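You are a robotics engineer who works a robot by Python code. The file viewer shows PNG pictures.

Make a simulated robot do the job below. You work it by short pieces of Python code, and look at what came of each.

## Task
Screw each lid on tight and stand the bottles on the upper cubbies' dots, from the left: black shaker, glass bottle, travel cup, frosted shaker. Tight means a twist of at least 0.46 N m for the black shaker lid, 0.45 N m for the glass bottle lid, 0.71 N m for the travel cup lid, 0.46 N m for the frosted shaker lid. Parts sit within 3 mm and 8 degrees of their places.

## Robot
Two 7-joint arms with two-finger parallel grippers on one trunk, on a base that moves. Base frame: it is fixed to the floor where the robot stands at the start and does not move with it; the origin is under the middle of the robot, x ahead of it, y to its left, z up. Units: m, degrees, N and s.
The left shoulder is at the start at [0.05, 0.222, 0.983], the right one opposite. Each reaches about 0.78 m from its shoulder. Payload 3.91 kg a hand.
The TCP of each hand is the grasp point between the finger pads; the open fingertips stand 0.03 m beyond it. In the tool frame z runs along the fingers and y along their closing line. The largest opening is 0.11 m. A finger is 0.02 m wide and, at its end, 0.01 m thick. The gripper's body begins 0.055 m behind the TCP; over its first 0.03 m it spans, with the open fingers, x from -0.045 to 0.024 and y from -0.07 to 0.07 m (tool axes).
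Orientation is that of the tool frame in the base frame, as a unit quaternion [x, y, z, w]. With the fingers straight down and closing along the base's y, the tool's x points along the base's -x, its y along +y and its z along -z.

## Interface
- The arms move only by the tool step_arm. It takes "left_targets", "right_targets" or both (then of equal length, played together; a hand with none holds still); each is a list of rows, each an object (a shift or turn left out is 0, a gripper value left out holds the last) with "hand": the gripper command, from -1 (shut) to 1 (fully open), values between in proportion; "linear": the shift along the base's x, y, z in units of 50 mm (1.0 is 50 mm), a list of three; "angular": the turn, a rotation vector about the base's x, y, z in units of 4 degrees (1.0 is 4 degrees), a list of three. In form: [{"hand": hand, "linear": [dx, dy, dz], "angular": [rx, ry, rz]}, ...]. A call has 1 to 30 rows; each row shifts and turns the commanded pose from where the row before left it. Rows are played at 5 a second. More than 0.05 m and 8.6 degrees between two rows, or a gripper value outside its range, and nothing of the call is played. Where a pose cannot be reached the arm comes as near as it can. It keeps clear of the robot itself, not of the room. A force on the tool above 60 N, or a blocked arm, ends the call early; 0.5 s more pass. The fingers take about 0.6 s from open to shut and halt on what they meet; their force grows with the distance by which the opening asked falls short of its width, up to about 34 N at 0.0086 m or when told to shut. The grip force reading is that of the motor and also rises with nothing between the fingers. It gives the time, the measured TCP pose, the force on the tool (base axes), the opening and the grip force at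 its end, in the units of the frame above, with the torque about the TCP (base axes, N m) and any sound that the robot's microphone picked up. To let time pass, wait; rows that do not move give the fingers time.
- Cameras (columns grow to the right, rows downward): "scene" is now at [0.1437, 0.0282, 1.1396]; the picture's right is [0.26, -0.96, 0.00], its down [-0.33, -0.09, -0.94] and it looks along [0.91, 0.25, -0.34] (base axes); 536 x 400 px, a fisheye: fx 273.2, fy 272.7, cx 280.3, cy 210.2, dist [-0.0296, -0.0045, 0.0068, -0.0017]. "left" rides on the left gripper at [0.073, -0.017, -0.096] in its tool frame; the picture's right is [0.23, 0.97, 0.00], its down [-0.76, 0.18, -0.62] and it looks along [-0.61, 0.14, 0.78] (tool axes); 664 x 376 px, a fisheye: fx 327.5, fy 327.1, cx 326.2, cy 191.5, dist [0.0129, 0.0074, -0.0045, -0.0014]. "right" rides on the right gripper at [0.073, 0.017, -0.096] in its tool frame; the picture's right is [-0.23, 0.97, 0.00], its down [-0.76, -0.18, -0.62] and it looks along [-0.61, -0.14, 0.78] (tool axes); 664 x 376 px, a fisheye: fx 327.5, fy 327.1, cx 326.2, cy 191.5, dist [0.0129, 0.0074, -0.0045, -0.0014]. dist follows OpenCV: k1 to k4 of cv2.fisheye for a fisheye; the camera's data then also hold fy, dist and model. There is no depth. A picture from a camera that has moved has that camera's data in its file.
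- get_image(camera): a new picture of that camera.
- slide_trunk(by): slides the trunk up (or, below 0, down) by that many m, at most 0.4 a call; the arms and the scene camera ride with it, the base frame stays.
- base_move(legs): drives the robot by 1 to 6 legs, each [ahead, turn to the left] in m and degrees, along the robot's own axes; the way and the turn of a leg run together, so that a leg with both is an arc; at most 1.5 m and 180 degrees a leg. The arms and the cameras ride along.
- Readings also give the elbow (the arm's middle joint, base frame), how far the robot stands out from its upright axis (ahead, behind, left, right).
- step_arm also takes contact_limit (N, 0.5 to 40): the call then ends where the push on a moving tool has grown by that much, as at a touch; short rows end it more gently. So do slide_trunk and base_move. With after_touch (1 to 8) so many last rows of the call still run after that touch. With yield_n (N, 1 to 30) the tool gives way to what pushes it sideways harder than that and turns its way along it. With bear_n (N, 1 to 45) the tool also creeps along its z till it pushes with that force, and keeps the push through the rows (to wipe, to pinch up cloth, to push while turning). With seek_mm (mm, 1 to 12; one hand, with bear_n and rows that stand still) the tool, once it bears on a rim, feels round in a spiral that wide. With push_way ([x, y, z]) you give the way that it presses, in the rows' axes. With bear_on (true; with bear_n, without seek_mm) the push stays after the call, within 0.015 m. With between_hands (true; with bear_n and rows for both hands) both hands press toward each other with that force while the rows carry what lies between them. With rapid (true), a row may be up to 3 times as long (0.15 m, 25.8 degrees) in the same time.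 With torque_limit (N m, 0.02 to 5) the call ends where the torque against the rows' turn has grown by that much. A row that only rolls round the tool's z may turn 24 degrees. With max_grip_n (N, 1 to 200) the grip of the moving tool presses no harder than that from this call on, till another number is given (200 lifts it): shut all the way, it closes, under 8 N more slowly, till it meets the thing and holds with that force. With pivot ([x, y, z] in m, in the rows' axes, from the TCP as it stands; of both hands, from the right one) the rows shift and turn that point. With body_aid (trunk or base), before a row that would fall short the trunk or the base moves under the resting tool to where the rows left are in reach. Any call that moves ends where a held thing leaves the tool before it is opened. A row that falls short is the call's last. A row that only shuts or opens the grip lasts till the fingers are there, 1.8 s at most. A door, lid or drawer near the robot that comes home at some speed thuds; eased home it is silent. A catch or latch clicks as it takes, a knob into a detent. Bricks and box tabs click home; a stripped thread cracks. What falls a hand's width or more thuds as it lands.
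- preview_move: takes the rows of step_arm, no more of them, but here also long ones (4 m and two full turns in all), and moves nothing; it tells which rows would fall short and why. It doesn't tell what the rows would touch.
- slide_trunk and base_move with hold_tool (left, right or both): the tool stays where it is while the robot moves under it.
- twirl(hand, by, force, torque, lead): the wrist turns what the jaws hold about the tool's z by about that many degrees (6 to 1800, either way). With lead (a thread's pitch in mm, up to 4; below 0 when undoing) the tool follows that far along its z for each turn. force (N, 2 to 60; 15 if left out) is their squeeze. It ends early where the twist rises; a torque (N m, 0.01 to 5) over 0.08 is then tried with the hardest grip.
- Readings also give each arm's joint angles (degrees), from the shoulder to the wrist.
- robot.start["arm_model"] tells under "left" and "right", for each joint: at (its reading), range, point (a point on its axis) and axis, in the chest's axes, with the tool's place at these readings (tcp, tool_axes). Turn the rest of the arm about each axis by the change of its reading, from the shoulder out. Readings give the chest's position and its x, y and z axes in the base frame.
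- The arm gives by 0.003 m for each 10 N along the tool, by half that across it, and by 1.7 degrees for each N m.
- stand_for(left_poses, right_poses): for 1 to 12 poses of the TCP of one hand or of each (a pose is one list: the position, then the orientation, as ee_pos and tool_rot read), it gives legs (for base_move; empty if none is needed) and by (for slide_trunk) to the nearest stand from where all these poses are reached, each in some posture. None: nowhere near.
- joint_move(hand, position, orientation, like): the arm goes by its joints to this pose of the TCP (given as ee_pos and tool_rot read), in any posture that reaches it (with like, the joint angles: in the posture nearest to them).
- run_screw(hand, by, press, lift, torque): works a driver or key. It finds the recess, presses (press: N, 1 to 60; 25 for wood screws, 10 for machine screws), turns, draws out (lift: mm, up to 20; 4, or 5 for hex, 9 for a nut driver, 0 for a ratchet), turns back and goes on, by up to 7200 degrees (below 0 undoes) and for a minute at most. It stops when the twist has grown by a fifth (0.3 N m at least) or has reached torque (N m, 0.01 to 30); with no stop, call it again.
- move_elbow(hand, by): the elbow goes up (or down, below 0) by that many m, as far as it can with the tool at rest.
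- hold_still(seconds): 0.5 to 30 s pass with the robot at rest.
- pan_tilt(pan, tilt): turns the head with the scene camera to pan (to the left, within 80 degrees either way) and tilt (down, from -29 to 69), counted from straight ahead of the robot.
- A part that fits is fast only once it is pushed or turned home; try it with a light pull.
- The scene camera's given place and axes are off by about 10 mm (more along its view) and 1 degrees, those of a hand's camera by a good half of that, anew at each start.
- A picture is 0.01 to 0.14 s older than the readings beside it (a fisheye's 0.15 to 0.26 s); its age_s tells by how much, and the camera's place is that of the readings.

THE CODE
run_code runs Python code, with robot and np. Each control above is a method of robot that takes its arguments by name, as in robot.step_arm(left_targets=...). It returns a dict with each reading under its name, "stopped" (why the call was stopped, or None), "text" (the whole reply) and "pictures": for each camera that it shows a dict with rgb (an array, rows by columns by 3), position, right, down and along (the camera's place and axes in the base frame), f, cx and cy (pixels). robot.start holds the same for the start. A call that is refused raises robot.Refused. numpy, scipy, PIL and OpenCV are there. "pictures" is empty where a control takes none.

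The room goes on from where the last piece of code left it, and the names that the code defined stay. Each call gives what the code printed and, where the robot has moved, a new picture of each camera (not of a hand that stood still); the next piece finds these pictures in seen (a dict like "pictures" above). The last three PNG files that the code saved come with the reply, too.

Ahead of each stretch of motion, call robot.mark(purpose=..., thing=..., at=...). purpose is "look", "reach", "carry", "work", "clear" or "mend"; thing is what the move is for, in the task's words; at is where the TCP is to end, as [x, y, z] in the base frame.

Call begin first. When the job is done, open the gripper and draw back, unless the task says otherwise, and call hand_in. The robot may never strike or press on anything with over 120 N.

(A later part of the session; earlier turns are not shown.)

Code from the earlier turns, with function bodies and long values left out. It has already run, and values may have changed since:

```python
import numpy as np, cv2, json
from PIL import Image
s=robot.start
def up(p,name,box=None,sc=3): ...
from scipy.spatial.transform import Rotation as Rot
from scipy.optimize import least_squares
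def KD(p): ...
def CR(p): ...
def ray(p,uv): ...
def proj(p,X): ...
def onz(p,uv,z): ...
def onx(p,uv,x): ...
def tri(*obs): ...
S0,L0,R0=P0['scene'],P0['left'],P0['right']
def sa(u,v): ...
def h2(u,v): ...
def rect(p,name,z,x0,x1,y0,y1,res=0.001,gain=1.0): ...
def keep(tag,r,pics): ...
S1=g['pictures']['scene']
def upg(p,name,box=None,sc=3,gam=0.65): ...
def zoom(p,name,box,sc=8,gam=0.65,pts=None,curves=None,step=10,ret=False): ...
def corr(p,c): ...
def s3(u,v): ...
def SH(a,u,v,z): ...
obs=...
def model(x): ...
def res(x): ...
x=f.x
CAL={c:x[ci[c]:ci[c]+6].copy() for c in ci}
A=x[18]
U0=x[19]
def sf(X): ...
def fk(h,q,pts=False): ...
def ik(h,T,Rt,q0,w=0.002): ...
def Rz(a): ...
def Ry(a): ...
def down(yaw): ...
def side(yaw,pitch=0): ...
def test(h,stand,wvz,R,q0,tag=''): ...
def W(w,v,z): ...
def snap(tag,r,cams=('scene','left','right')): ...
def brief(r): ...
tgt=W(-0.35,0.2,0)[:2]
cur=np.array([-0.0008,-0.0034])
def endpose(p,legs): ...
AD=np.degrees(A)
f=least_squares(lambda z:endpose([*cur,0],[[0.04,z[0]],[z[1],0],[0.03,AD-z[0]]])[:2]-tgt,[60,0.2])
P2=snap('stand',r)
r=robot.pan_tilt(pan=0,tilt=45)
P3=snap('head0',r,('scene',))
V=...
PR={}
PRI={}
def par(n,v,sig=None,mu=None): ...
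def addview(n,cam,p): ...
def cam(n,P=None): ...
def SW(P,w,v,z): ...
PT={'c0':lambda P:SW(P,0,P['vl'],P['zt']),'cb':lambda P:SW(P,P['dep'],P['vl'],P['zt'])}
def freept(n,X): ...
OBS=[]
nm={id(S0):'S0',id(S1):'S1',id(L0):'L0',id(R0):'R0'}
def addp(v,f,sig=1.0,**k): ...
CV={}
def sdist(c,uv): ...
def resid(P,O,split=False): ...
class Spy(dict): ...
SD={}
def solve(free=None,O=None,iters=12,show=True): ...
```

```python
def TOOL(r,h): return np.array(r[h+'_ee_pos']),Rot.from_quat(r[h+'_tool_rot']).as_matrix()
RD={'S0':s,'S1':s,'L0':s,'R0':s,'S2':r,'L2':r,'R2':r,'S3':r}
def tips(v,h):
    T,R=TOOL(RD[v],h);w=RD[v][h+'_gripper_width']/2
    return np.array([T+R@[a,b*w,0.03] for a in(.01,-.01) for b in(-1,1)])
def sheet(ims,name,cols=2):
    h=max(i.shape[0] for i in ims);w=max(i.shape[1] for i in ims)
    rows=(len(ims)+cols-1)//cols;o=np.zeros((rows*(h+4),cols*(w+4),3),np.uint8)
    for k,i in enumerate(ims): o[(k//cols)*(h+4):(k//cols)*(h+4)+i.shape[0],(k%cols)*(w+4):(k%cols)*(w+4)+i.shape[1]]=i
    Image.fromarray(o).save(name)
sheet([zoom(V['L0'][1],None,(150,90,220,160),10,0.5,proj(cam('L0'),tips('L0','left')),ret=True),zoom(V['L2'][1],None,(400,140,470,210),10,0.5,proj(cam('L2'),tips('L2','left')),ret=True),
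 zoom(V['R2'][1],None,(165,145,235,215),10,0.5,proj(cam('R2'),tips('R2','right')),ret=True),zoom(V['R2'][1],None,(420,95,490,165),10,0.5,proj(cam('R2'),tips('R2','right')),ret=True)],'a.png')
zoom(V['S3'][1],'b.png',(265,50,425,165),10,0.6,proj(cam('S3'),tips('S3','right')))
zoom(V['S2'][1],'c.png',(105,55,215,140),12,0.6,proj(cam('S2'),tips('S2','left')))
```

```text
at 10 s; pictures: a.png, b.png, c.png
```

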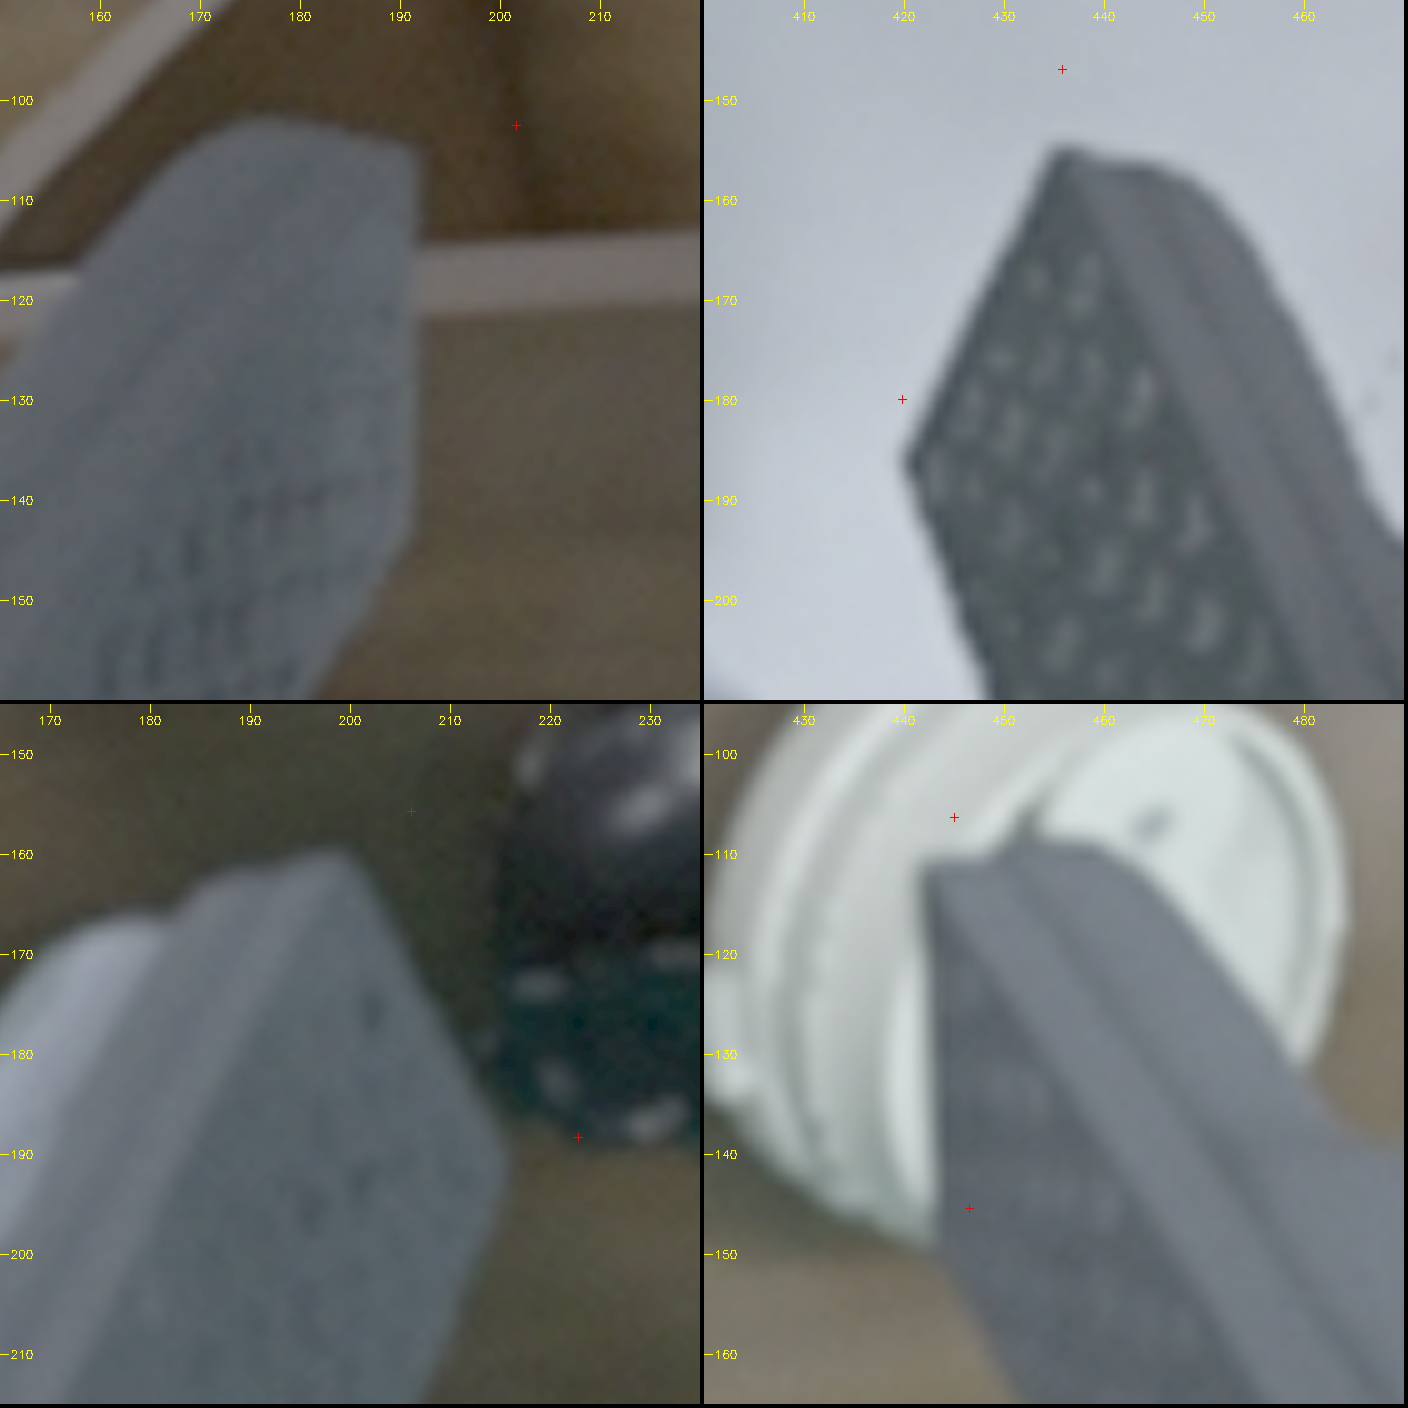

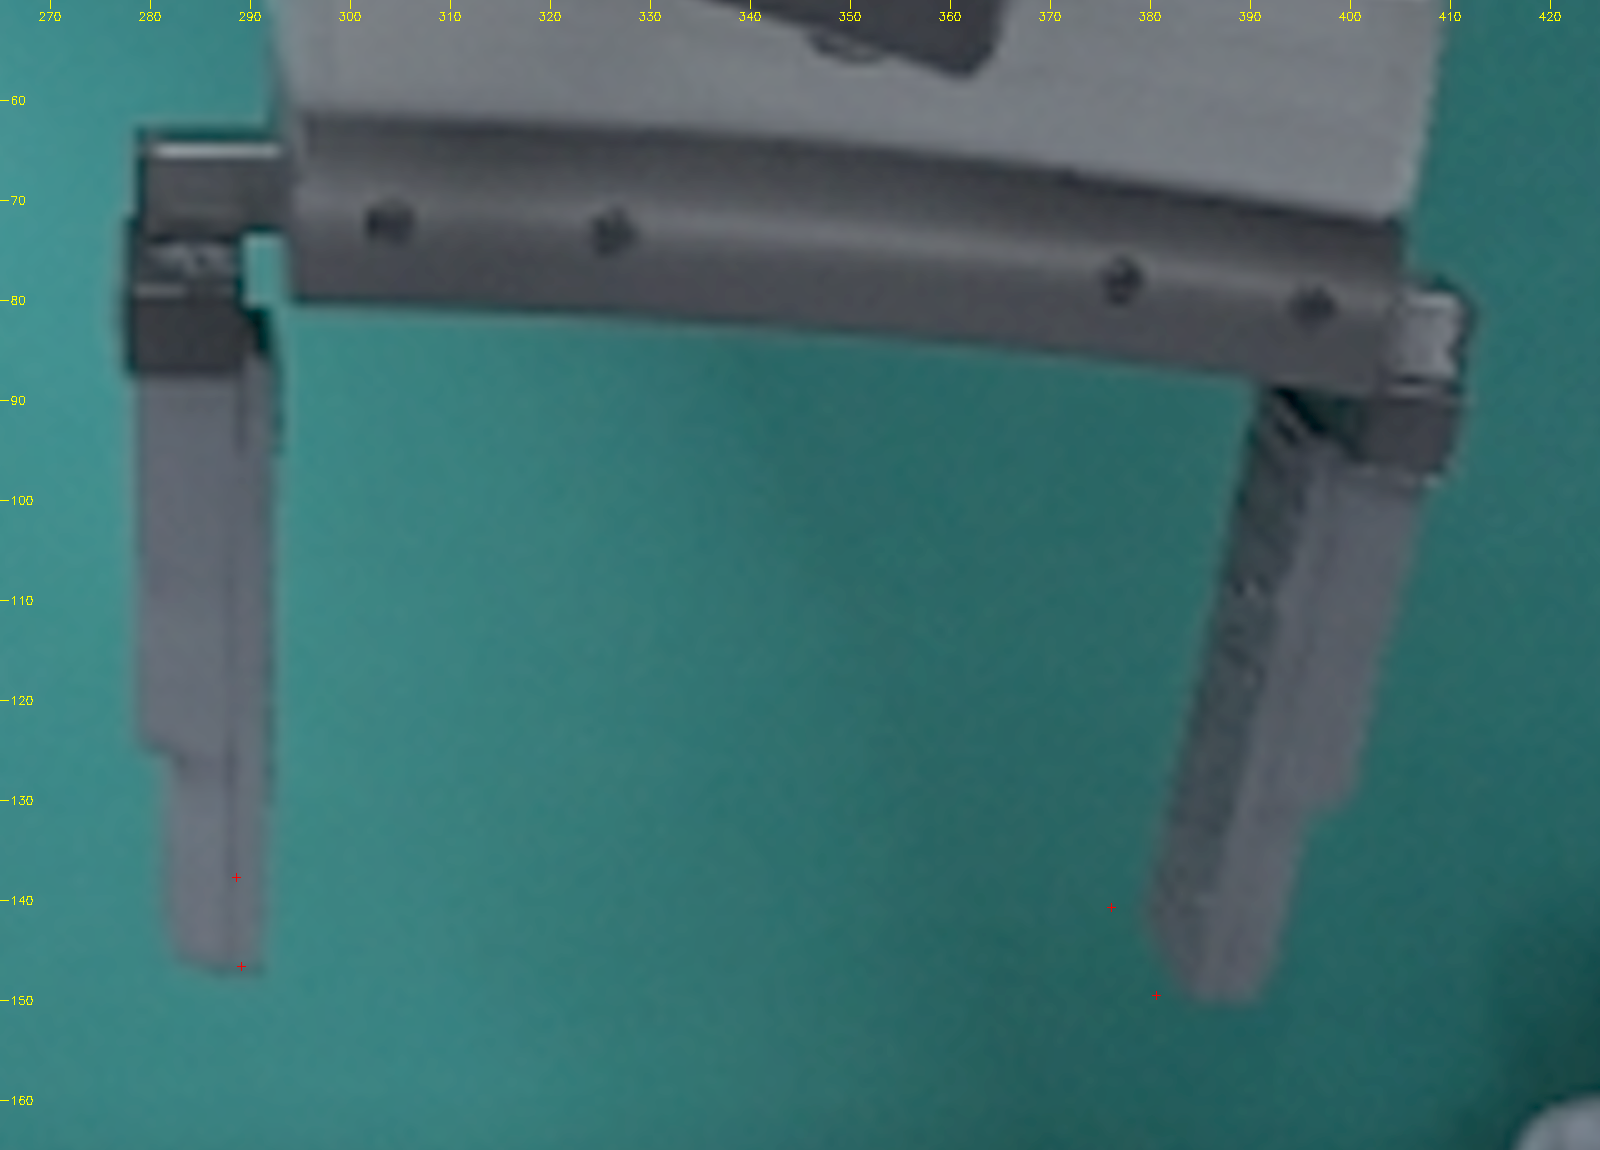

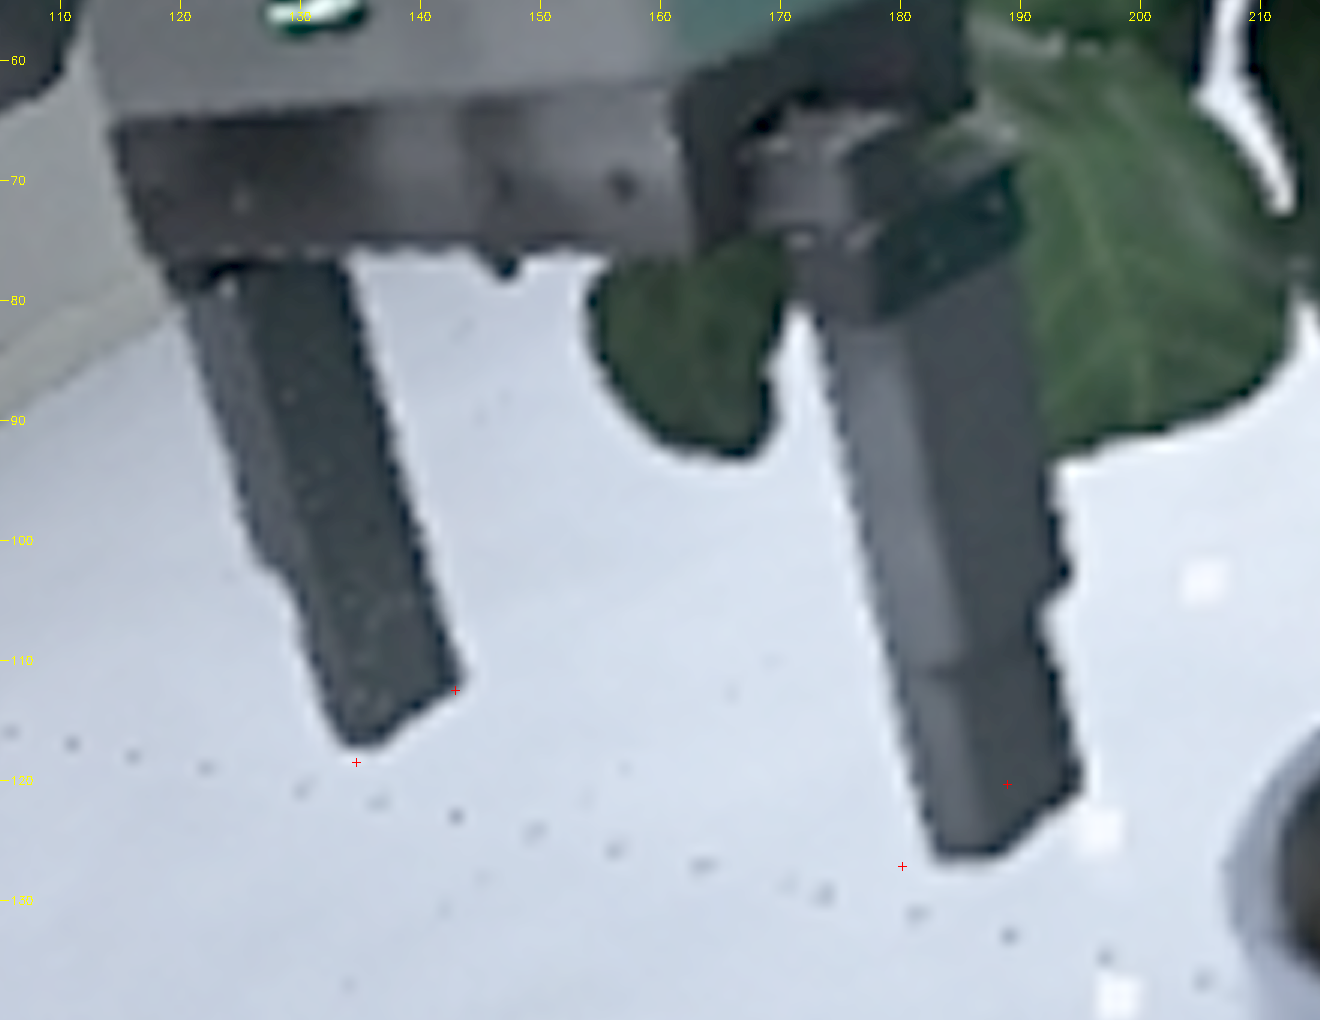

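```python
for v,h in (('L0','left'),('L2','left'),('R0','right'),('R2','right')):
    T,R=TOOL(RD[v],h);p=V[v][1];print(v,R.T@(p['position']-T),(R.T@CR(p)).T.ravel())
```

```text
L0 [ 0.0748 -0.0181 -0.0962] [ 0.2291  0.9734  0.0008 -0.76    0.1794 -0.6247 -0.6082  0.1425  0.7809]
L2 [ 0.0729 -0.0158 -0.0967] [ 0.2273  0.9738  0.0007 -0.7612  0.1782 -0.6235 -0.6073  0.1412  0.7818]
R0 [ 0.0735  0.0179 -0.0962] [-0.228   0.9737 -0.0004 -0.7601 -0.1783 -0.6249 -0.6085 -0.1422  0.7807]
R2 [ 0.0725  0.0177 -0.0963] [-0.2273  0.9738  0.0004 -0.7626 -0.1778 -0.622  -0.6056 -0.1417  0.7831]
at 10 s; pictures: none, as the robot has not moved
```

```python
MT={}
for h,sg in(('left',1),('right',-1)):
    p=dict(V['L0' if h=='left' else 'R0'][1]);p['position']=np.array([0.0733,-sg*0.0173,-0.0963])
    p['right']=np.array([sg*.2279,.9737,0]);p['down']=np.array([-.761,sg*.178,-.6237]);p['along']=np.array([-.6073,sg*.142,.7817])
    MT[h]=p;V['T'+h]=(h,p);par('v_T'+h,np.zeros(6),[0.0005]*3+[0.0003]*3)
par('fing',[0.01,0.03,0.0],[0.0007,0.001,0.0007]);par('screw',[0.02,0.02,0.045,-0.065],0.05)
def toolpt(P,k,w):
    b,zt,g=P['fing'];sx,y1,y2,sz=P['screw']
    return np.array({'mp':(b,-w/2-g,zt),'mm':(-b,-w/2-g,zt),'pp':(b,w/2+g,zt),'pm':(-b,w/2+g,zt),'s0':(sx,-y2,sz),'s1':(sx,-y1,sz),'s2':(sx,y1,sz),'s3':(sx,y2,sz)}[k])
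def addtool(v,h,rd,sig=0.7,f=None,**k):
    w=rd[h+'_gripper_width']
    if v[0]=='T': T,R=np.zeros(3),np.eye(3)
    else:
        T,R=TOOL(rd,h)
    key='tp_%s_%s'%(h,rd['time'])
    if v[0]!='T' and key not in PR: par(key,np.zeros(3),[0.0008,0.0008,0.0004])
    for n,uv in k.items():
        nn='%s_%s_%s_%s'%(v,h,n,rd['time'])
        PT[nn]=(lambda P,n=n:toolpt(P,n,w)) if v[0]=='T' else (lambda P,n=n:T+P[key]+R@toolpt(P,n,w))
        OBS.append((v,'p',nn,np.array(f(*uv) if f else uv,float),sig))
addtool('Tleft','left',s,mp=(192.2,104.6),mm=(191.5,143),pp=(435.2,154.3),pm=(419.8,186))
addtool('Tright','right',s,mp=(199.5,159),mm=(216.3,191),pp=(441.7,110.7),pm=(443.5,149.5))
addtool('Tleft','left',s,1.0,h2,s0=(179,526),s1=(378,576),s2=(896,636),s3=(1041,638))
addtool('Tright','right',s,1.0,h2,s0=(216,647),s1=(342,649),s2=(834,607),s3=(1051,559))
addtool('S3','right',r,pp=(291.6,147.4),mp=(383.3,150.2),mm=(379.2,141.3),s3=(304.2,72.2),s2=(326.2,73.2),s1=(377.2,78),s0=(396.5,80.7))
addtool('S2','left',r,pp=(135.8,117.8),pm=(144.2,112),mp=(182.6,126.8),s0=(157,70.5))
solve()
for o,e in zip(OBS,resid(PR,OBS,True)):
    if np.abs(e).max()>1.5: print(o[0],o[2],e.round(1))
from scipy.ndimage import map_coordinates,gaussian_filter
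def edgesnap(v,X,k=3,pol=0,chan=None,thr=3,mode='edge'):
    """X: ordered 3D polyline; returns snapped pixels"""
    c=cam(v);uv=proj(c,X);t=np.gradient(uv,axis=0);t/=np.linalg.norm(t,axis=1)[:,None]+1e-9
    n=np.stack([t[:,1],-t[:,0]],1);im=V[v][1]['rgb'].astype(float);H,Wd=im.shape[:2]
    ss=np.arange(-k-1,k+1.01,0.25);out=[]
    for a,b,tt in zip(uv,n,t):
        if not(k+2<a[0]<Wd-k-3 and k+2<a[1]<H-k-3): continue
        pr=np.mean([[map_coordinates(im[...,ch],(a+tt*o+ss[:,None]*b)[:,::-1].T,order=1) for ch in range(3)] for o in(-1,0,1)],0)
        if chan is not None: pr=(np.array(chan)@pr)[None]
        elif pol or mode!='edge': pr=pr.mean(0,keepdims=True)
        from scipy.ndimage import gaussian_filter1d as g1
        if mode=='edge':
            g=g1(pr,2,axis=1,order=1,mode='nearest')*4
            g=pol*g[0] if pol else np.sqrt((g**2).mean(0))
        else: g=(1 if mode=='dark' else -1)*g1(pr,3,axis=1,order=2,mode='nearest')[0]*16
        i=4+np.argmax(g[4:-4])
        if g[i]<thr or g[i]<g[i-1] or g[i]<g[i+1]: continue
        d=0.5*(g[i-1]-g[i+1])/(g[i-1]-2*g[i]+g[i+1]-1e-9)
        out.append(a+b*(ss[i]+0.25*d))
    return np.array(out).reshape(-1,2)
def lin(a,b,n=30): return np.linspace(a,b,n)
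def circ(c,rad,a0=0,a1=360,n=73,R=None):
    t=np.radians(np.linspace(a0,a1,n));o=np.stack([np.cos(t),np.sin(t),0*t],1)*rad
    return np.array(c)+(o if R is None else o@R.T)
CV['back']=lambda P,c:SW(P,P['dep'],lin(-0.6,0.7,60),P['zt'])
CV['leftE']=lambda P,c:SW(P,lin(-0.02,0.42),P['vl'],P['zt'])
CV['under']=lambda P,c:SW(P,0,lin(-0.8,0.7,70),P['zu'])
par('zd',0.36,0.02);par('rd',0.047,0.01)
for i,v in zip('1234',(0.546,0.40,0.218,0.068)):
    par('dot'+i,W(0.157,v,0)[:2],0.05);CV['dot'+i]=lambda P,c,i=i:circ([*P['dot'+i],P['zd'][0]],P['rd'][0])
def overlay(v,name,names,box=None,sc=3,gam=0.6,ret=False,dense=1):
    p=V[v][1];box=box or (0,0,p['rgb'].shape[1],p['rgb'].shape[0]);c=cam(v)
    cs=[proj(c,CV[n](PR,c)) for n in names]
    pts=[o[3] for o in OBS if o[0]==v and o[1]=='c' and o[2] in names]
    return zoom(p,name,box,sc,gam,np.concatenate(pts) if pts else None,cs,step=10 if sc>=4 else 50,ret=ret)
N=['back','leftE','under','dot1','dot2','dot3','dot4']
overlay('S1','a.png',N,(90,90,400,260),5);overlay('L0','b.png',N,(130,20,600,300),3);overlay('R0','c.png',N,(350,0,664,240),4)
```

```text
scene [-0.0186 -0.0034 -0.0005 -0.0009  0.0002 -0.0096] +- [3.3 2.4 1.8 1.2 1.6 1.3]
left [-0.0082  0.0063 -0.0008  0.0048 -0.001   0.0015] +- [2.9 1.9 1.7 0.4 0.8 1.1]
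right [-0.0074 -0.0003 -0.0026  0.0031 -0.0035  0.0009] +- [3.1 2.1 1.7 0.4 0.8 1.1]
a [0.235] +- [2.2]
u0 [0.5506] +- [1.7]
vl [0.6521] +- [2.3]
v1 [0.3078] +- [1.5]
v2 [-0.0223] +- [1.8]
v3 [-0.3552] +- [3.]
zt [0.6326] +- [2.6]
zu [0.6091] +- [2.3]
zm [0.3488] +- [3.6]
dep [0.3813] +- [3.]
strap [0.6882 0.3576 0.6409] +- [2.7 1.3 3.3]
cuptop [0.6489 0.016  0.7946] +- [1.8 1.2 1.9]
glasstop [0.5192 0.5052 0.7803] +- [1.2 1.  1.7]
blacktop [0.5589 0.6561 0.7855] +- [2.2 1.4 2.7]
slidtop [0.6971 0.6613 0.6654] +- [5.3 6.2 6.9]
fing [0.0098 0.0298 0.0007] +- [0.1 0.9 0.3]
screw [ 0.0234  0.0252  0.0459 -0.0639] +- [0.5 0.2 0.4 1.1]
tp_right_9.6 [-0.0003 -0.0001 -0.0001] +- [0.7 0.7 0.4]
tp_left_9.6 [ 0.     -0.0001 -0.    ] +- [0.7 0.8 0.4]
rms 0.58 176
L0 t2 [-2.2  0.3]
R0 m3 [-0.7  1.7]
S2 t2 [-1.5 -0.2]
S2 m2 [-3.2  0.4]
L2 cb [ 1.6 -0.1]
at 10 s; pictures: a.png, b.png, c.png
```

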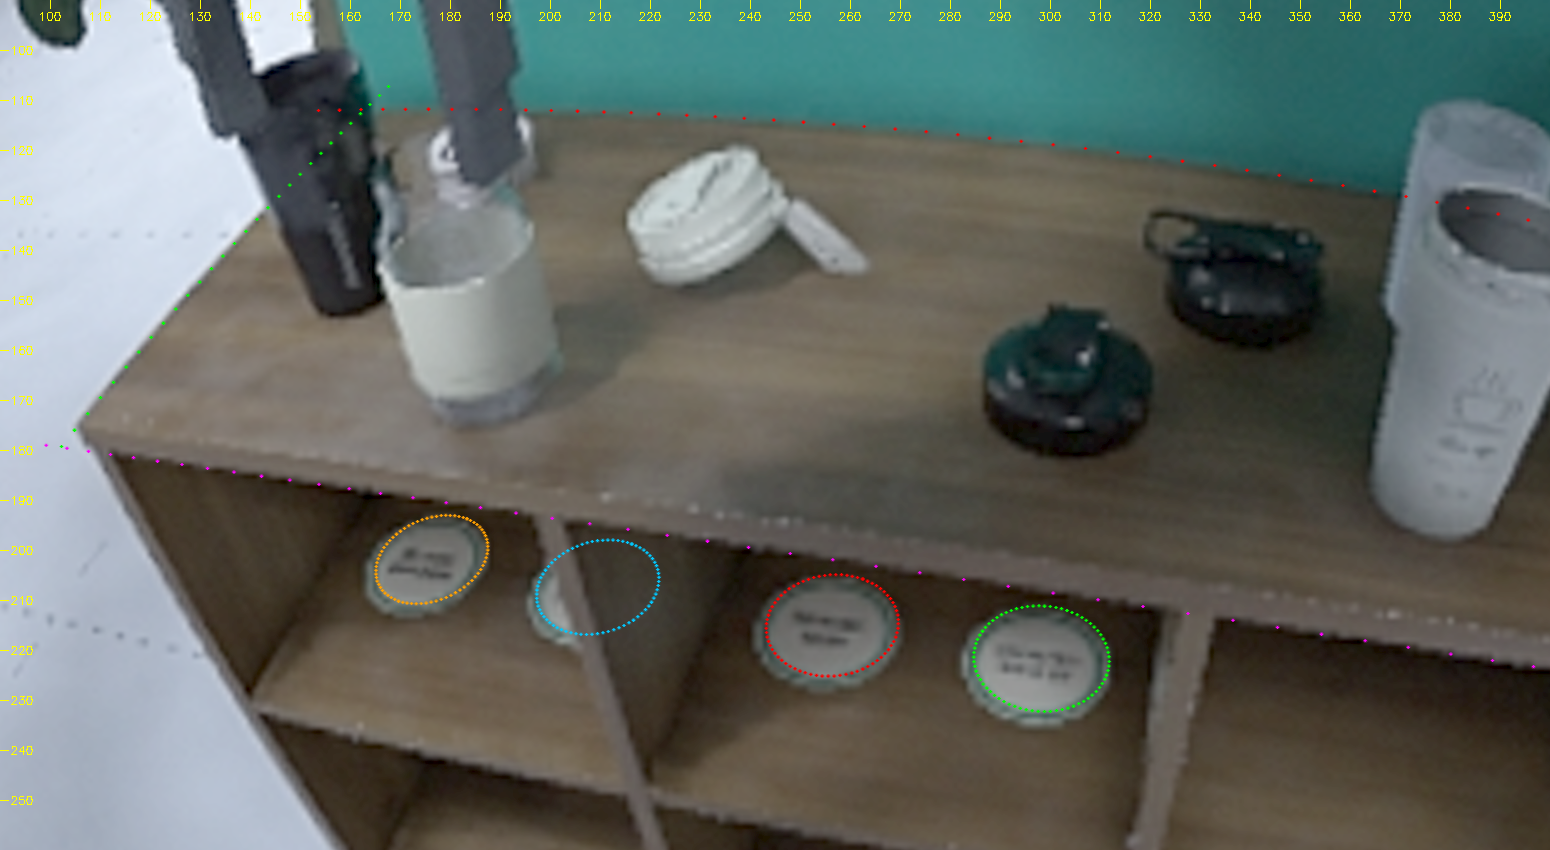

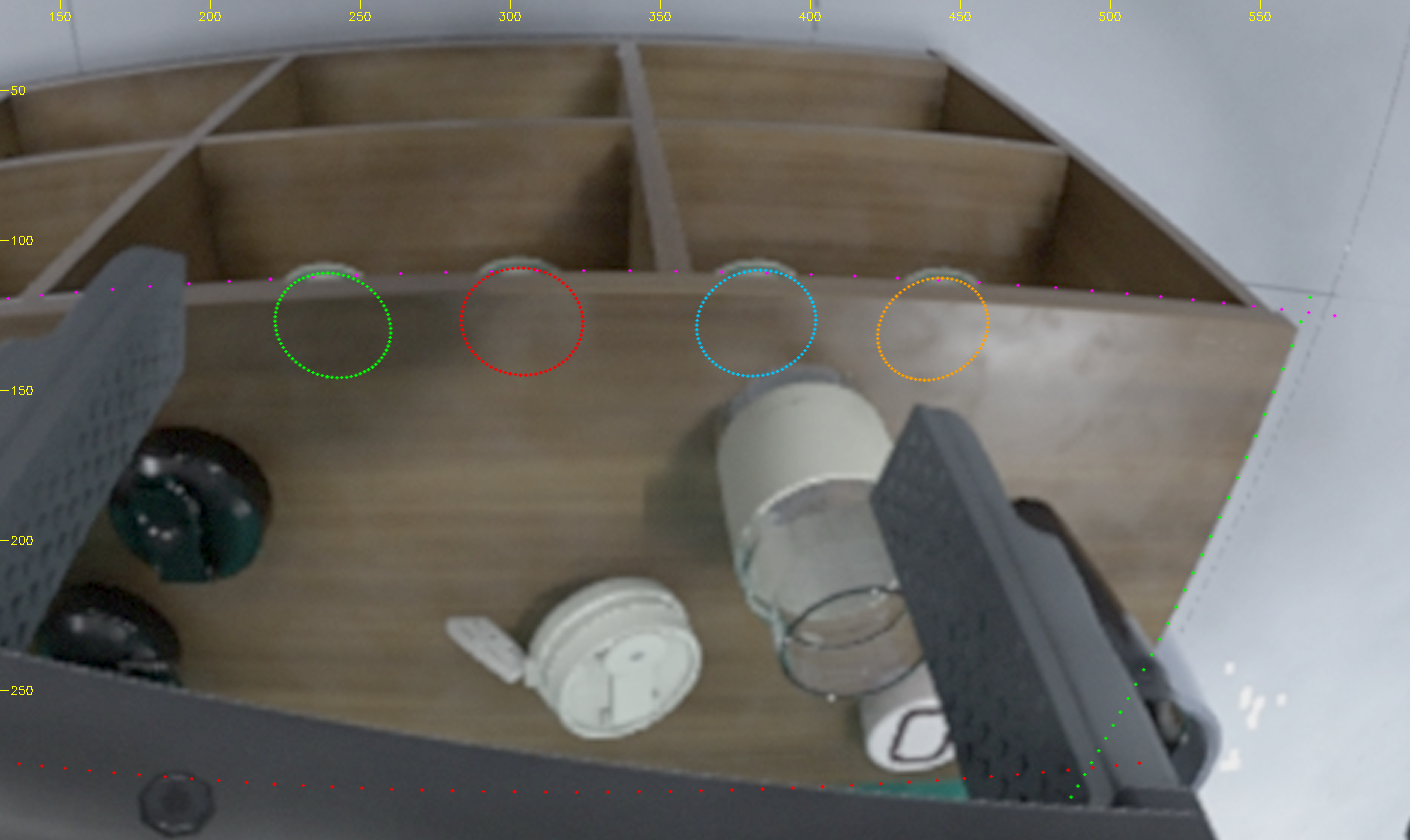

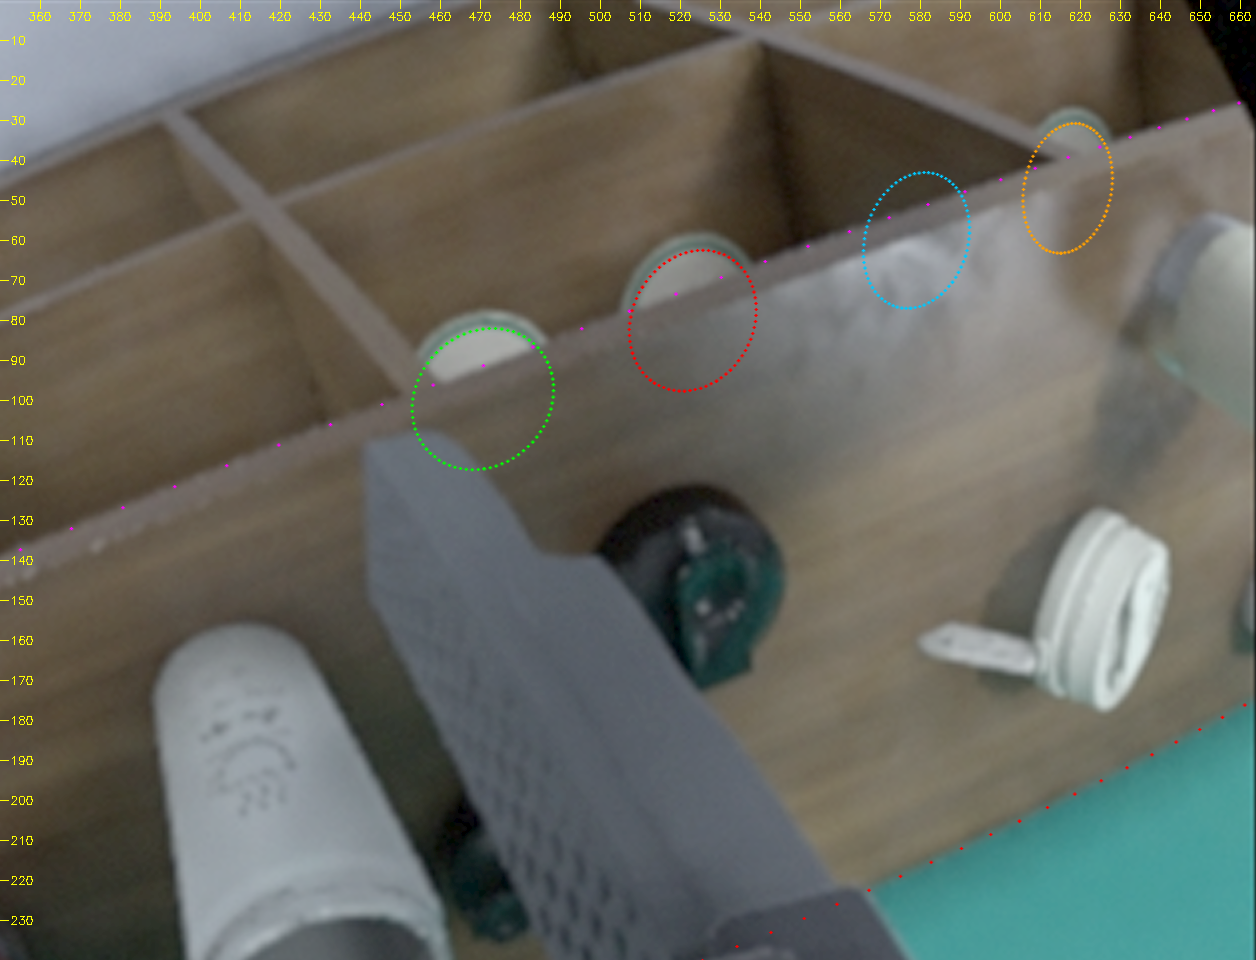

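```python
def addc(v,n,X=None,k=2,sig=0.7,sel=None,rep=True,maxn=24,**kw):
    global OBS
    if X is None: X=CV[n](PR,cam(v))
    uv=edgesnap(v,X,k,**kw)
    if sel is not None and len(uv): uv=uv[sel(uv[:,0],uv[:,1])]
    if len(uv)>maxn: uv=uv[np.linspace(0,len(uv)-1,maxn).round().astype(int)]
    if rep: OBS[:]=[o for o in OBS if not(o[0]==v and o[2]==n)]
    if len(uv): OBS.append((v,'c',n,uv,sig))
    return len(uv)
def addk(v,n,uv,sig=0.7,f=None):
    uv=np.array([f(*q) for q in uv] if f else uv,float)
    OBS[:]=[o for o in OBS if not(o[0]==v and o[2]==n)];OBS.append((v,'c',n,uv,sig))
def rng(*rs): return lambda u,v:np.any([(u>a)&(u<b) for a,b in rs],0)
TEAL=[-1,.5,.5]
for v,rs in dict(S0=[(160,320)],S1=[(200,365)],S2=[(262,500)],S3=[(150,405)],L2=[(3,70),(160,320)],R2=[(205,465),(542,605)],R0=[(578,660)],L0=[(422,448)]).items():
    print(v,addc(v,'back',SW(PR,PR['dep'],lin(-0.6,0.64,120),PR['zt']),3,sel=rng(*rs),chan=TEAL,maxn=14),end=' ')
for v,ws in dict(S0=(0.01,0.16),S1=(0.01,0.2),S2=(0.01,0.22),S3=(0.01,0.2),L2=(0.01,0.36),L0=(0.01,0.17),R2=(0.05,0.12)).items():
    print(v,addc(v,'leftE',SW(PR,lin(*ws,10),PR['vl'],PR['zt']),3),end=' ')
for v in('S0','S1','S2','S3'):
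    vs=np.r_[lin(-0.33,-0.05,6),lin(0.0,0.02,2),lin(0.13,0.15,2),lin(0.27,0.28,2),lin(0.33,0.345,2),lin(0.46,0.48,2),0.61]
    print(v,addc(v,'under',SW(PR,0,vs,PR['zu']),1.5,thr=2),end=' ')
# rims
def rim(n,c,rad): par(n,[*c,rad],0.1);CV[n]=lambda P,cc,n=n:circ(P[n][:3],P[n][3])
rim('cupin',PR['cuptop'],0.031);rim('glassr',PR['glasstop'],0.027);rim('blackr',PR['blacktop'],0.038)
addk('R2','cupin',[(71,149),(75,139),(84,134.8),(95,137.5),(107,147),(116,161),(118.3,173),(113,182),(104,184.2),(92,180.5),(80,170),(73,158)])
addk('S1','cupin',[(377.7,132),(381,128.6),(388,127.9),(397,130.3),(404,135),(407.5,141),(403,144.6),(396,144.6),(387,141.5),(380.5,137)])
addk('S3','cupin',[(1339,603),(1353,587),(1380,590),(1410,614),(1427,645),(1418,665),(1395,665),(1365,648),(1345,622)],1.0,s3)
addk('R0','cupin',[(816,500),(830,477),(865,466),(900,470),(916,490),(905,510)],1.0,h2)
addk('L2','glassr',[(83.5,83),(88,70.5),(101,63.2),(115,66),(128,78),(134.3,98),(131,114),(117,121.8),(100,117),(88,103)])
addk('S2','glassr',[(803,562),(815,537),(855,523),(897,535),(912,563),(898,588),(858,600),(818,589)],1.0,s3)
addk('S3','glassr',[(494,672),(505,643),(545,622),(578,624),(593,648),(578,679),(540,699),(508,696)],1.0,s3)
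addk('R2','glassr',[(1081,90),(1095,48),(1130,29),(1165,45),(1176,85),(1162,125),(1126,146),(1092,130)],1.0,h2)
addk('L0','glassr',[(390,237),(396,225),(408,218),(422,215.3),(396,247.5),(411,252.3),(428,248.5)])
addk('L2','blackr',[(199,181),(203,163),(215,153),(232,150.5),(281.5,190),(276,204),(263,213.5),(245,217.5),(228,218.3),(211,206),(202,193)])
addk('S2','blackr',[(653,432),(665,407),(690,396),(720,393),(750,397),(772,413)],1.0,s3)
addk('S3','blackr',[(331,590),(342,558),(375,536),(410,530),(435,538)],1.0,s3)
addk('S1','blackr',[(142,104.5),(148,101.5),(156,99.7),(161,101)],1.0)
addk('R2','blackr',[(1323,180),(1317,220),(1295,250),(1270,262),(1312,150)],1.0,h2)
OBS[:]=[o for o in OBS if o[2] not in('cuptop','glasstop','blacktop')]
PR['rd'][0]=0.051
for i,v in zip('1234',(0.546,0.40,0.218,0.068)): PR['dot'+i]=W(0.151,v,0)[:2]
solve(show=False)
for it in range(2):
    for i in '134':
        addc('S1','dot'+i,k=2.5,pol=-1,sig=0.6);addc('S0','dot'+i,k=2.5,pol=-1,sig=0.6,sel=lambda u,v:v>358)
    addc('S1','dot2',k=2.5,pol=-1,sig=0.6,sel=lambda u,v:u<200+(v-204)*0.2)
    solve(free=['dot1','dot2','dot3','dot4','rd'],show=False)
for v in('R2','S1','S3'): addc(v,'cupin',k=1.5,pol=1,sig=0.6)
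for v in('L2','S2','S3','R2'): addc(v,'glassr',k=1.5,mode='dark',sig=0.6)
solve()
overlay('S1','a.png',N+['cupin','glassr','blackr'],(130,90,420,250),5.5);overlay('S3','b.png',['cupin','glassr','blackr','back','under','leftE'],(80,150,500,330),4)
```

```text
S0 14 S1 14 S2 14 S3 14 L2 14 R2 14 R0 14 L0 6 S0 10 S1 10 S2 10 S3 10 L2 10 L0 10 R2 9 S0 16 S1 17 S2 15 S3 16 rms 0.55 498
rms 0.77 73
rms 0.92 97
scene [-0.0201 -0.0035 -0.0006 -0.0008 -0.0003 -0.0095] +- [1.9 1.5 1.3 0.9 1.  1.1]
left [-0.0053  0.0076 -0.0007  0.0048 -0.0006  0.0016] +- [2.1 1.6 1.4 0.4 0.7 1. ]
right [-0.0057  0.0015 -0.0032  0.0028 -0.0033  0.0008] +- [2.4 1.7 1.3 0.4 0.7 1. ]
a [0.2342] +- [1.5]
u0 [0.5489] +- [1.2]
vl [0.6538] +- [1.5]
v1 [0.3082] +- [1.3]
v2 [-0.0214] +- [1.4]
v3 [-0.3523] +- [2.3]
zt [0.633] +- [1.8]
zu [0.6115] +- [1.7]
zm [0.3504] +- [2.8]
dep [0.3801] +- [1.7]
strap [0.687  0.3578 0.6411] +- [2.6 1.2 3. ]
slidtop [0.6947 0.6593 0.6678] +- [4.7 5.6 6.2]
fing [0.0098 0.0299 0.0007] +- [0.1 0.9 0.3]
screw [ 0.0233  0.0251  0.0458 -0.064 ] +- [0.5 0.2 0.4 1. ]
tp_right_9.6 [-0.0003 -0.0001 -0.0002] +- [0.7 0.6 0.4]
tp_left_9.6 [ 0.0001 -0.0002 -0.0001] +- [0.6 0.8 0.4]
zd [0.3431] +- [12.6]
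rd [0.0469] +- [0.9]
dot1 [0.5467 0.6972] +- [ 7.1 11.1]
dot2 [0.601  0.5638] +- [23.8 20.5]
dot3 [0.6429 0.3828] +- [8.4 5.7]
dot4 [0.6784 0.2351] +- [9.1 3.4]
cupin [0.6598 0.016  0.7916 0.0372] +- [3.4 1.1 2.5 1.3]
glassr [0.519  0.5053 0.7817 0.0296] +- [0.8 0.6 1.3 0.1]
blackr [0.5592 0.6564 0.7879 0.0413] +- [1.2 0.9 1.6 0.4]
rms 0.65 651
at 10 s; pictures: a.png, b.png
```

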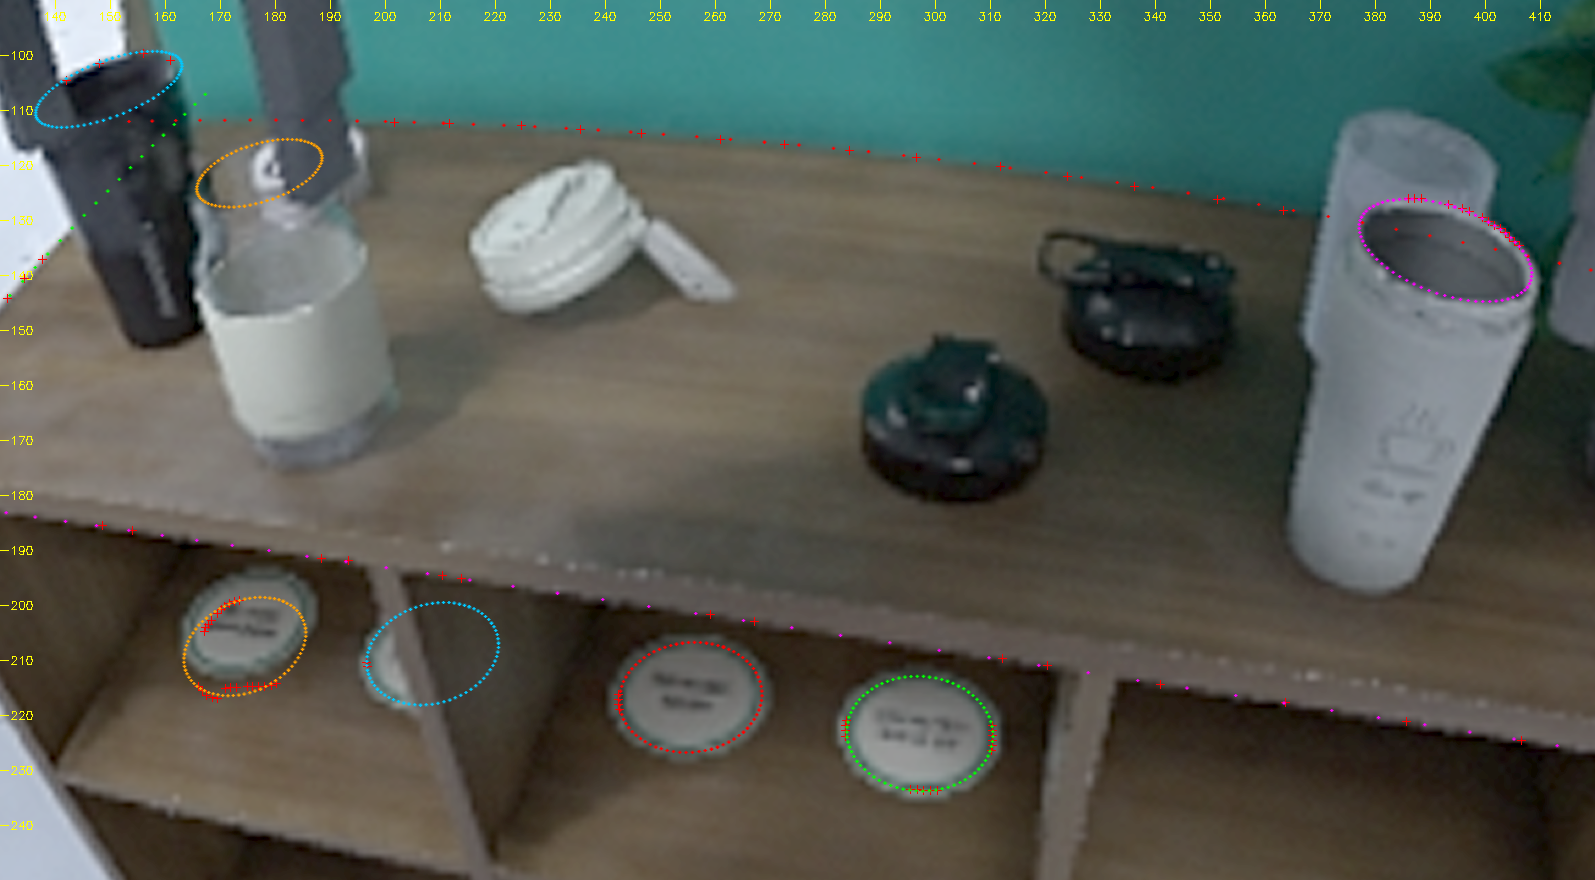

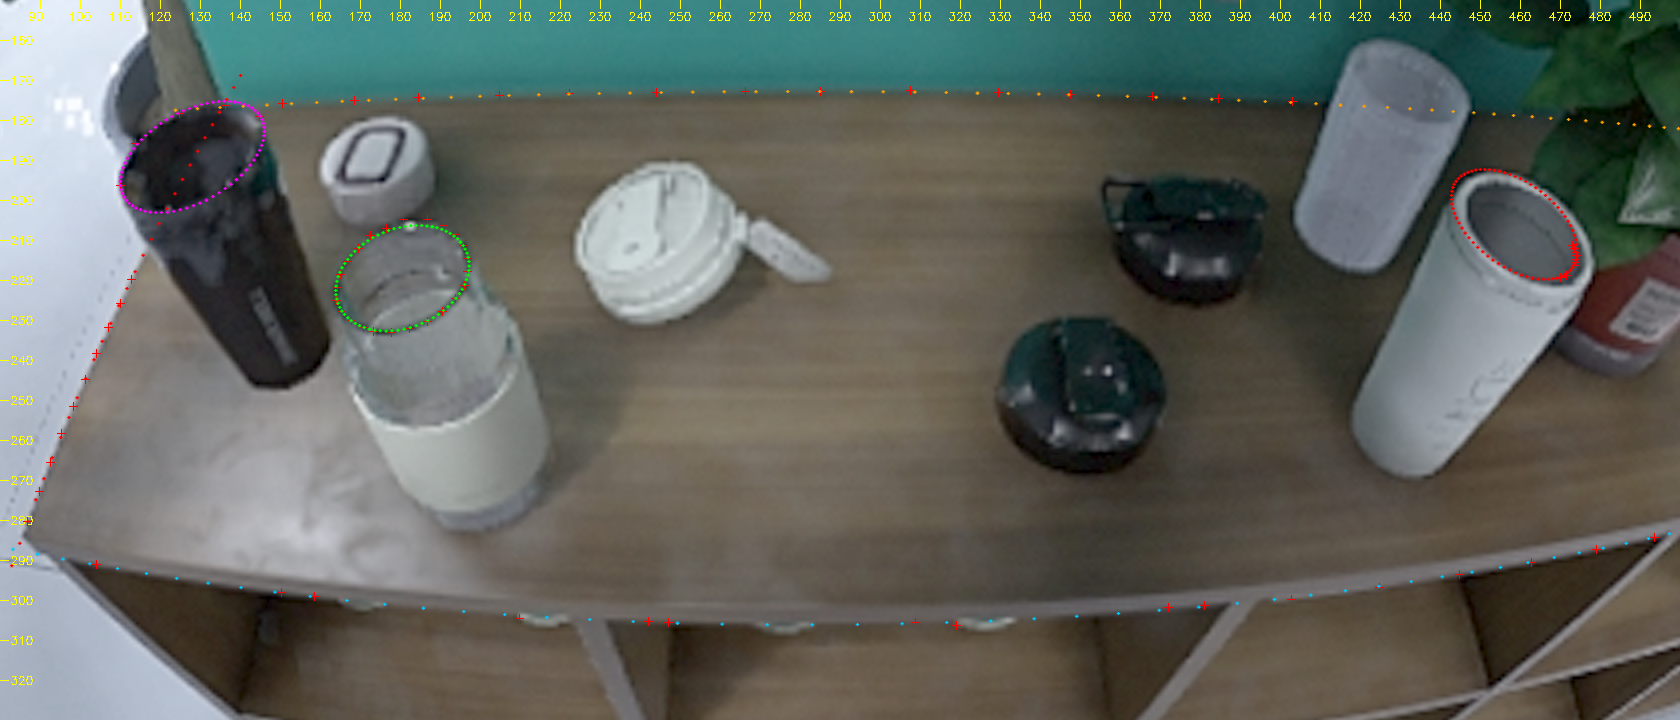

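```python
from scipy.spatial import ConvexHull
def hull(X,c):
    X=np.concatenate(X);d=X-c['position'];m=d.mean(0);m/=np.linalg.norm(m)
    e1=np.cross(m,[0.1,0.3,1.]);e1/=np.linalg.norm(e1);e2=np.cross(m,e1)
    q=np.stack([d@e1,d@e2],1)/(d@m)[:,None];i=ConvexHull(q).vertices[::-1];i=np.r_[i,i[0]]
    o=[]
    for a,b in zip(i[:-1],i[1:]):
        n=max(1,int(np.linalg.norm(X[a]-X[b])/0.005));o+=list(np.linspace(X[a],X[b],n+1)[:-1])
    return np.array(o+[o[0]])
def revo(base,prof,c,R=None):
    ax=np.array([0,0,1.]) if R is None else R[:,2]
    return hull([circ(np.array(base)+ax*z,rad,n=61,R=R) for z,rad in prof],c)
PR['rd'][0]=0.051;PR['zd'][0]=0.357
for i,v in zip('1234',(0.548,0.40,0.22,0.07)): PR['dot'+i]=SW(PR,0.155,v,0)[:2]
for it in range(2):
    for i in '134':
        addc('S1','dot'+i,k=2.5,pol=1,sig=0.6);addc('S0','dot'+i,k=2.5,pol=1,sig=0.6,sel=lambda u,v:v>358)
    addc('S1','dot2',k=2.5,pol=1,sig=0.6,sel=lambda u,v:u<200+(v-204)*0.2)
    solve(free=['dot1','dot2','dot3','dot4','rd'],show=False)
PR['cupin']=np.array([0.6489,0.016,0.7946,0.0325])
addk('R0','cupin',[(816,500),(830,477),(865,466),(900,470),(916,490),(905,510)],1.0,h2)
for it in range(2):
    for v in('R2','S1','S3'): addc(v,'cupin',k=2,pol=-1,sig=0.6)
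    solve(free=['cupin'],show=False)
par('cupP',[0.029,0.0385,0.0375],0.02)
CV['cup']=lambda P,c:revo([*P['cupin'][:2],P['zt'][0]],[(0.004,P['cupP'][0]),(0.145,P['cupP'][1]),(P['cupin'][2]-P['zt'][0]-0.001,P['cupP'][2])],c)
par('frost',[*SW(PR,0.26,-0.14,0)[:2],0.125,0.034,0.038],0.05)
CV['frost']=lambda P,c:revo([*P['frost'][:2],P['zt'][0]],[(0.003,P['frost'][3]),(P['frost'][2],P['frost'][4])],c)
addk('S3','frost',[(403.5,203),(407,212),(414,216.7),(422,217.8),(428,214),(435,200),(442,188),(447.6,178),(444,169),(435,162.3),(425,159.5),(418,162.5),(413,175),(408,189)])
addk('S1','frost',[(367,149),(369.5,135),(371.5,123),(374,113),(383,109.8),(393,112.3),(400,117.5),(402,122)])
addk('S2','frost',[(1465,745),(1478,776),(1508,794),(1540,768),(1580,718),(1603,670),(1585,640),(1555,623),(1528,648),(1492,700)],1.0,s3)
par('blackP',[0.027,0.042],0.02)
CV['black']=lambda P,c:revo([*P['blackr'][:2],P['zt'][0]],[(0.002,P['blackP'][0]),(0.135,P['blackP'][1]),(P['blackr'][2]-P['zt'][0],P['blackr'][3])],c)
par('lidA',[*SW(PR,0.105,0.058,0)[:2],0.044,0.018],[.05,.05,.02,.005]);par('lidB',[*SW(PR,0.225,-0.03,0)[:2],0.042,0.018],[.05,.05,.02,.005]);par('lidS',[*SW(PR,0.28,0.48,0)[:2],0.032,0.032],[.05,.05,.02,.01])
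for n in('lidA','lidB','lidS'): CV[n]=lambda P,c,n=n:revo([*P[n][:2],P['zt'][0]],[(0.001,P[n][2]),(P[n][3],P[n][2])],c)
for it in range(2):
    k=3.5 if it==0 else 2
    for v in('R2','S3','S2','S1'): addc(v,'lidA',k=k,pol=-1)
    addc('R2','lidB',k=k,pol=-1,sel=lambda u,v:v<160);addc('S3','lidB',k=k,pol=-1,sel=lambda u,v:v>209);addc('S1','lidB',k=k,pol=-1,sel=lambda u,v:v>145)
    for v in('R2','S3','S2'): addc(v,'lidS',k=k,pol=1)
    for v in('R2','S3','S1','R0'): addc(v,'cup',k=k,pol=1,sel=(lambda u,v:v<240) if v=='R0' else None,maxn=36)
    for v in('L2','S3','S2'): addc(v,'black',k=k,pol=-1,maxn=30)
    solve(free=['lidA','lidB','lidS','cupP','frost','blackP'],show=False)
solve()
NN=['cup','frost','black','lidA','lidB','lidS','cupin']
overlay('S1','a.png',N+NN,(130,90,420,250),5.5);overlay('S3','b.png',NN,(80,150,500,330),4);overlay('R2','c.png',NN,(50,0,664,220),2.6)
```

```text
rms 1.67 145
rms 1.58 145
rms 0.8 78
rms 0.81 78
rms 0.89 505
rms 0.8 505
scene [-0.0201 -0.0027 -0.0001 -0.001  -0.0007 -0.0093] +- [1.5 1.4 1.1 0.8 1.  1. ]
left [-0.0061  0.0078 -0.0003  0.0047 -0.0007  0.0017] +- [1.8 1.5 1.3 0.4 0.7 1. ]
right [-0.0063  0.0004 -0.0021  0.003  -0.0034  0.0009] +- [1.8 1.4 1.2 0.4 0.7 1. ]
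a [0.2333] +- [1.4]
u0 [0.5487] +- [1.1]
vl [0.654] +- [1.3]
v1 [0.3084] +- [1.2]
v2 [-0.0212] +- [1.4]
v3 [-0.3518] +- [2.1]
zt [0.6338] +- [1.4]
zu [0.6125] +- [1.6]
zm [0.3511] +- [2.7]
dep [0.3795] +- [1.1]
strap [0.6884 0.3581 0.6401] +- [2.4 1.2 2.9]
slidtop [0.6947 0.6591 0.6682] +- [4.6 5.5 6.1]
fing [0.0098 0.0299 0.0006] +- [0.1 0.9 0.3]
screw [ 0.0232  0.0252  0.0459 -0.0639] +- [0.5 0.2 0.4 1. ]
tp_right_9.6 [-0.0003  0.0001 -0.0002] +- [0.7 0.5 0.3]
tp_left_9.6 [ 0.0003 -0.0002 -0.    ] +- [0.6 0.7 0.4]
zd [0.3615] +- [11.5]
rd [0.0461] +- [0.8]
dot1 [0.5546 0.6989] +- [ 6.8 10.3]
dot2 [0.5859 0.5534] +- [7.3 8.1]
dot3 [0.627  0.3705] +- [7.7 5.2]
dot4 [0.6602 0.2281] +- [8.3 3.1]
cupin [0.6474 0.0165 0.7968 0.0344] +- [1.  0.7 1.2 0.2]
glassr [0.5189 0.5054 0.782  0.0295] +- [0.7 0.6 1.2 0.1]
blackr [0.5574 0.656  0.7891 0.0411] +- [0.8 0.7 1.3 0.3]
cupP [0.033  0.0419 0.0405] +- [0.3 0.3 0.3]
frost [0.8041 0.037  0.1287 0.0369 0.0408] +- [2.2 1.1 1.4 1.1 0.8]
blackP [0.0306 0.0417] +- [0.3 0.3]
lidA [0.629  0.2106 0.0437 0.024 ] +- [1.  0.6 0.3 1. ]
lidB [0.7594 0.1518 0.0453 0.0226] +- [1.4 0.7 0.6 3.1]
lidS [0.6983 0.6622 0.0352 0.0317] +- [1.2 1.1 0.4 1. ]
rms 0.75 1251
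at 10 s; pictures: a.png, b.png, c.png
```

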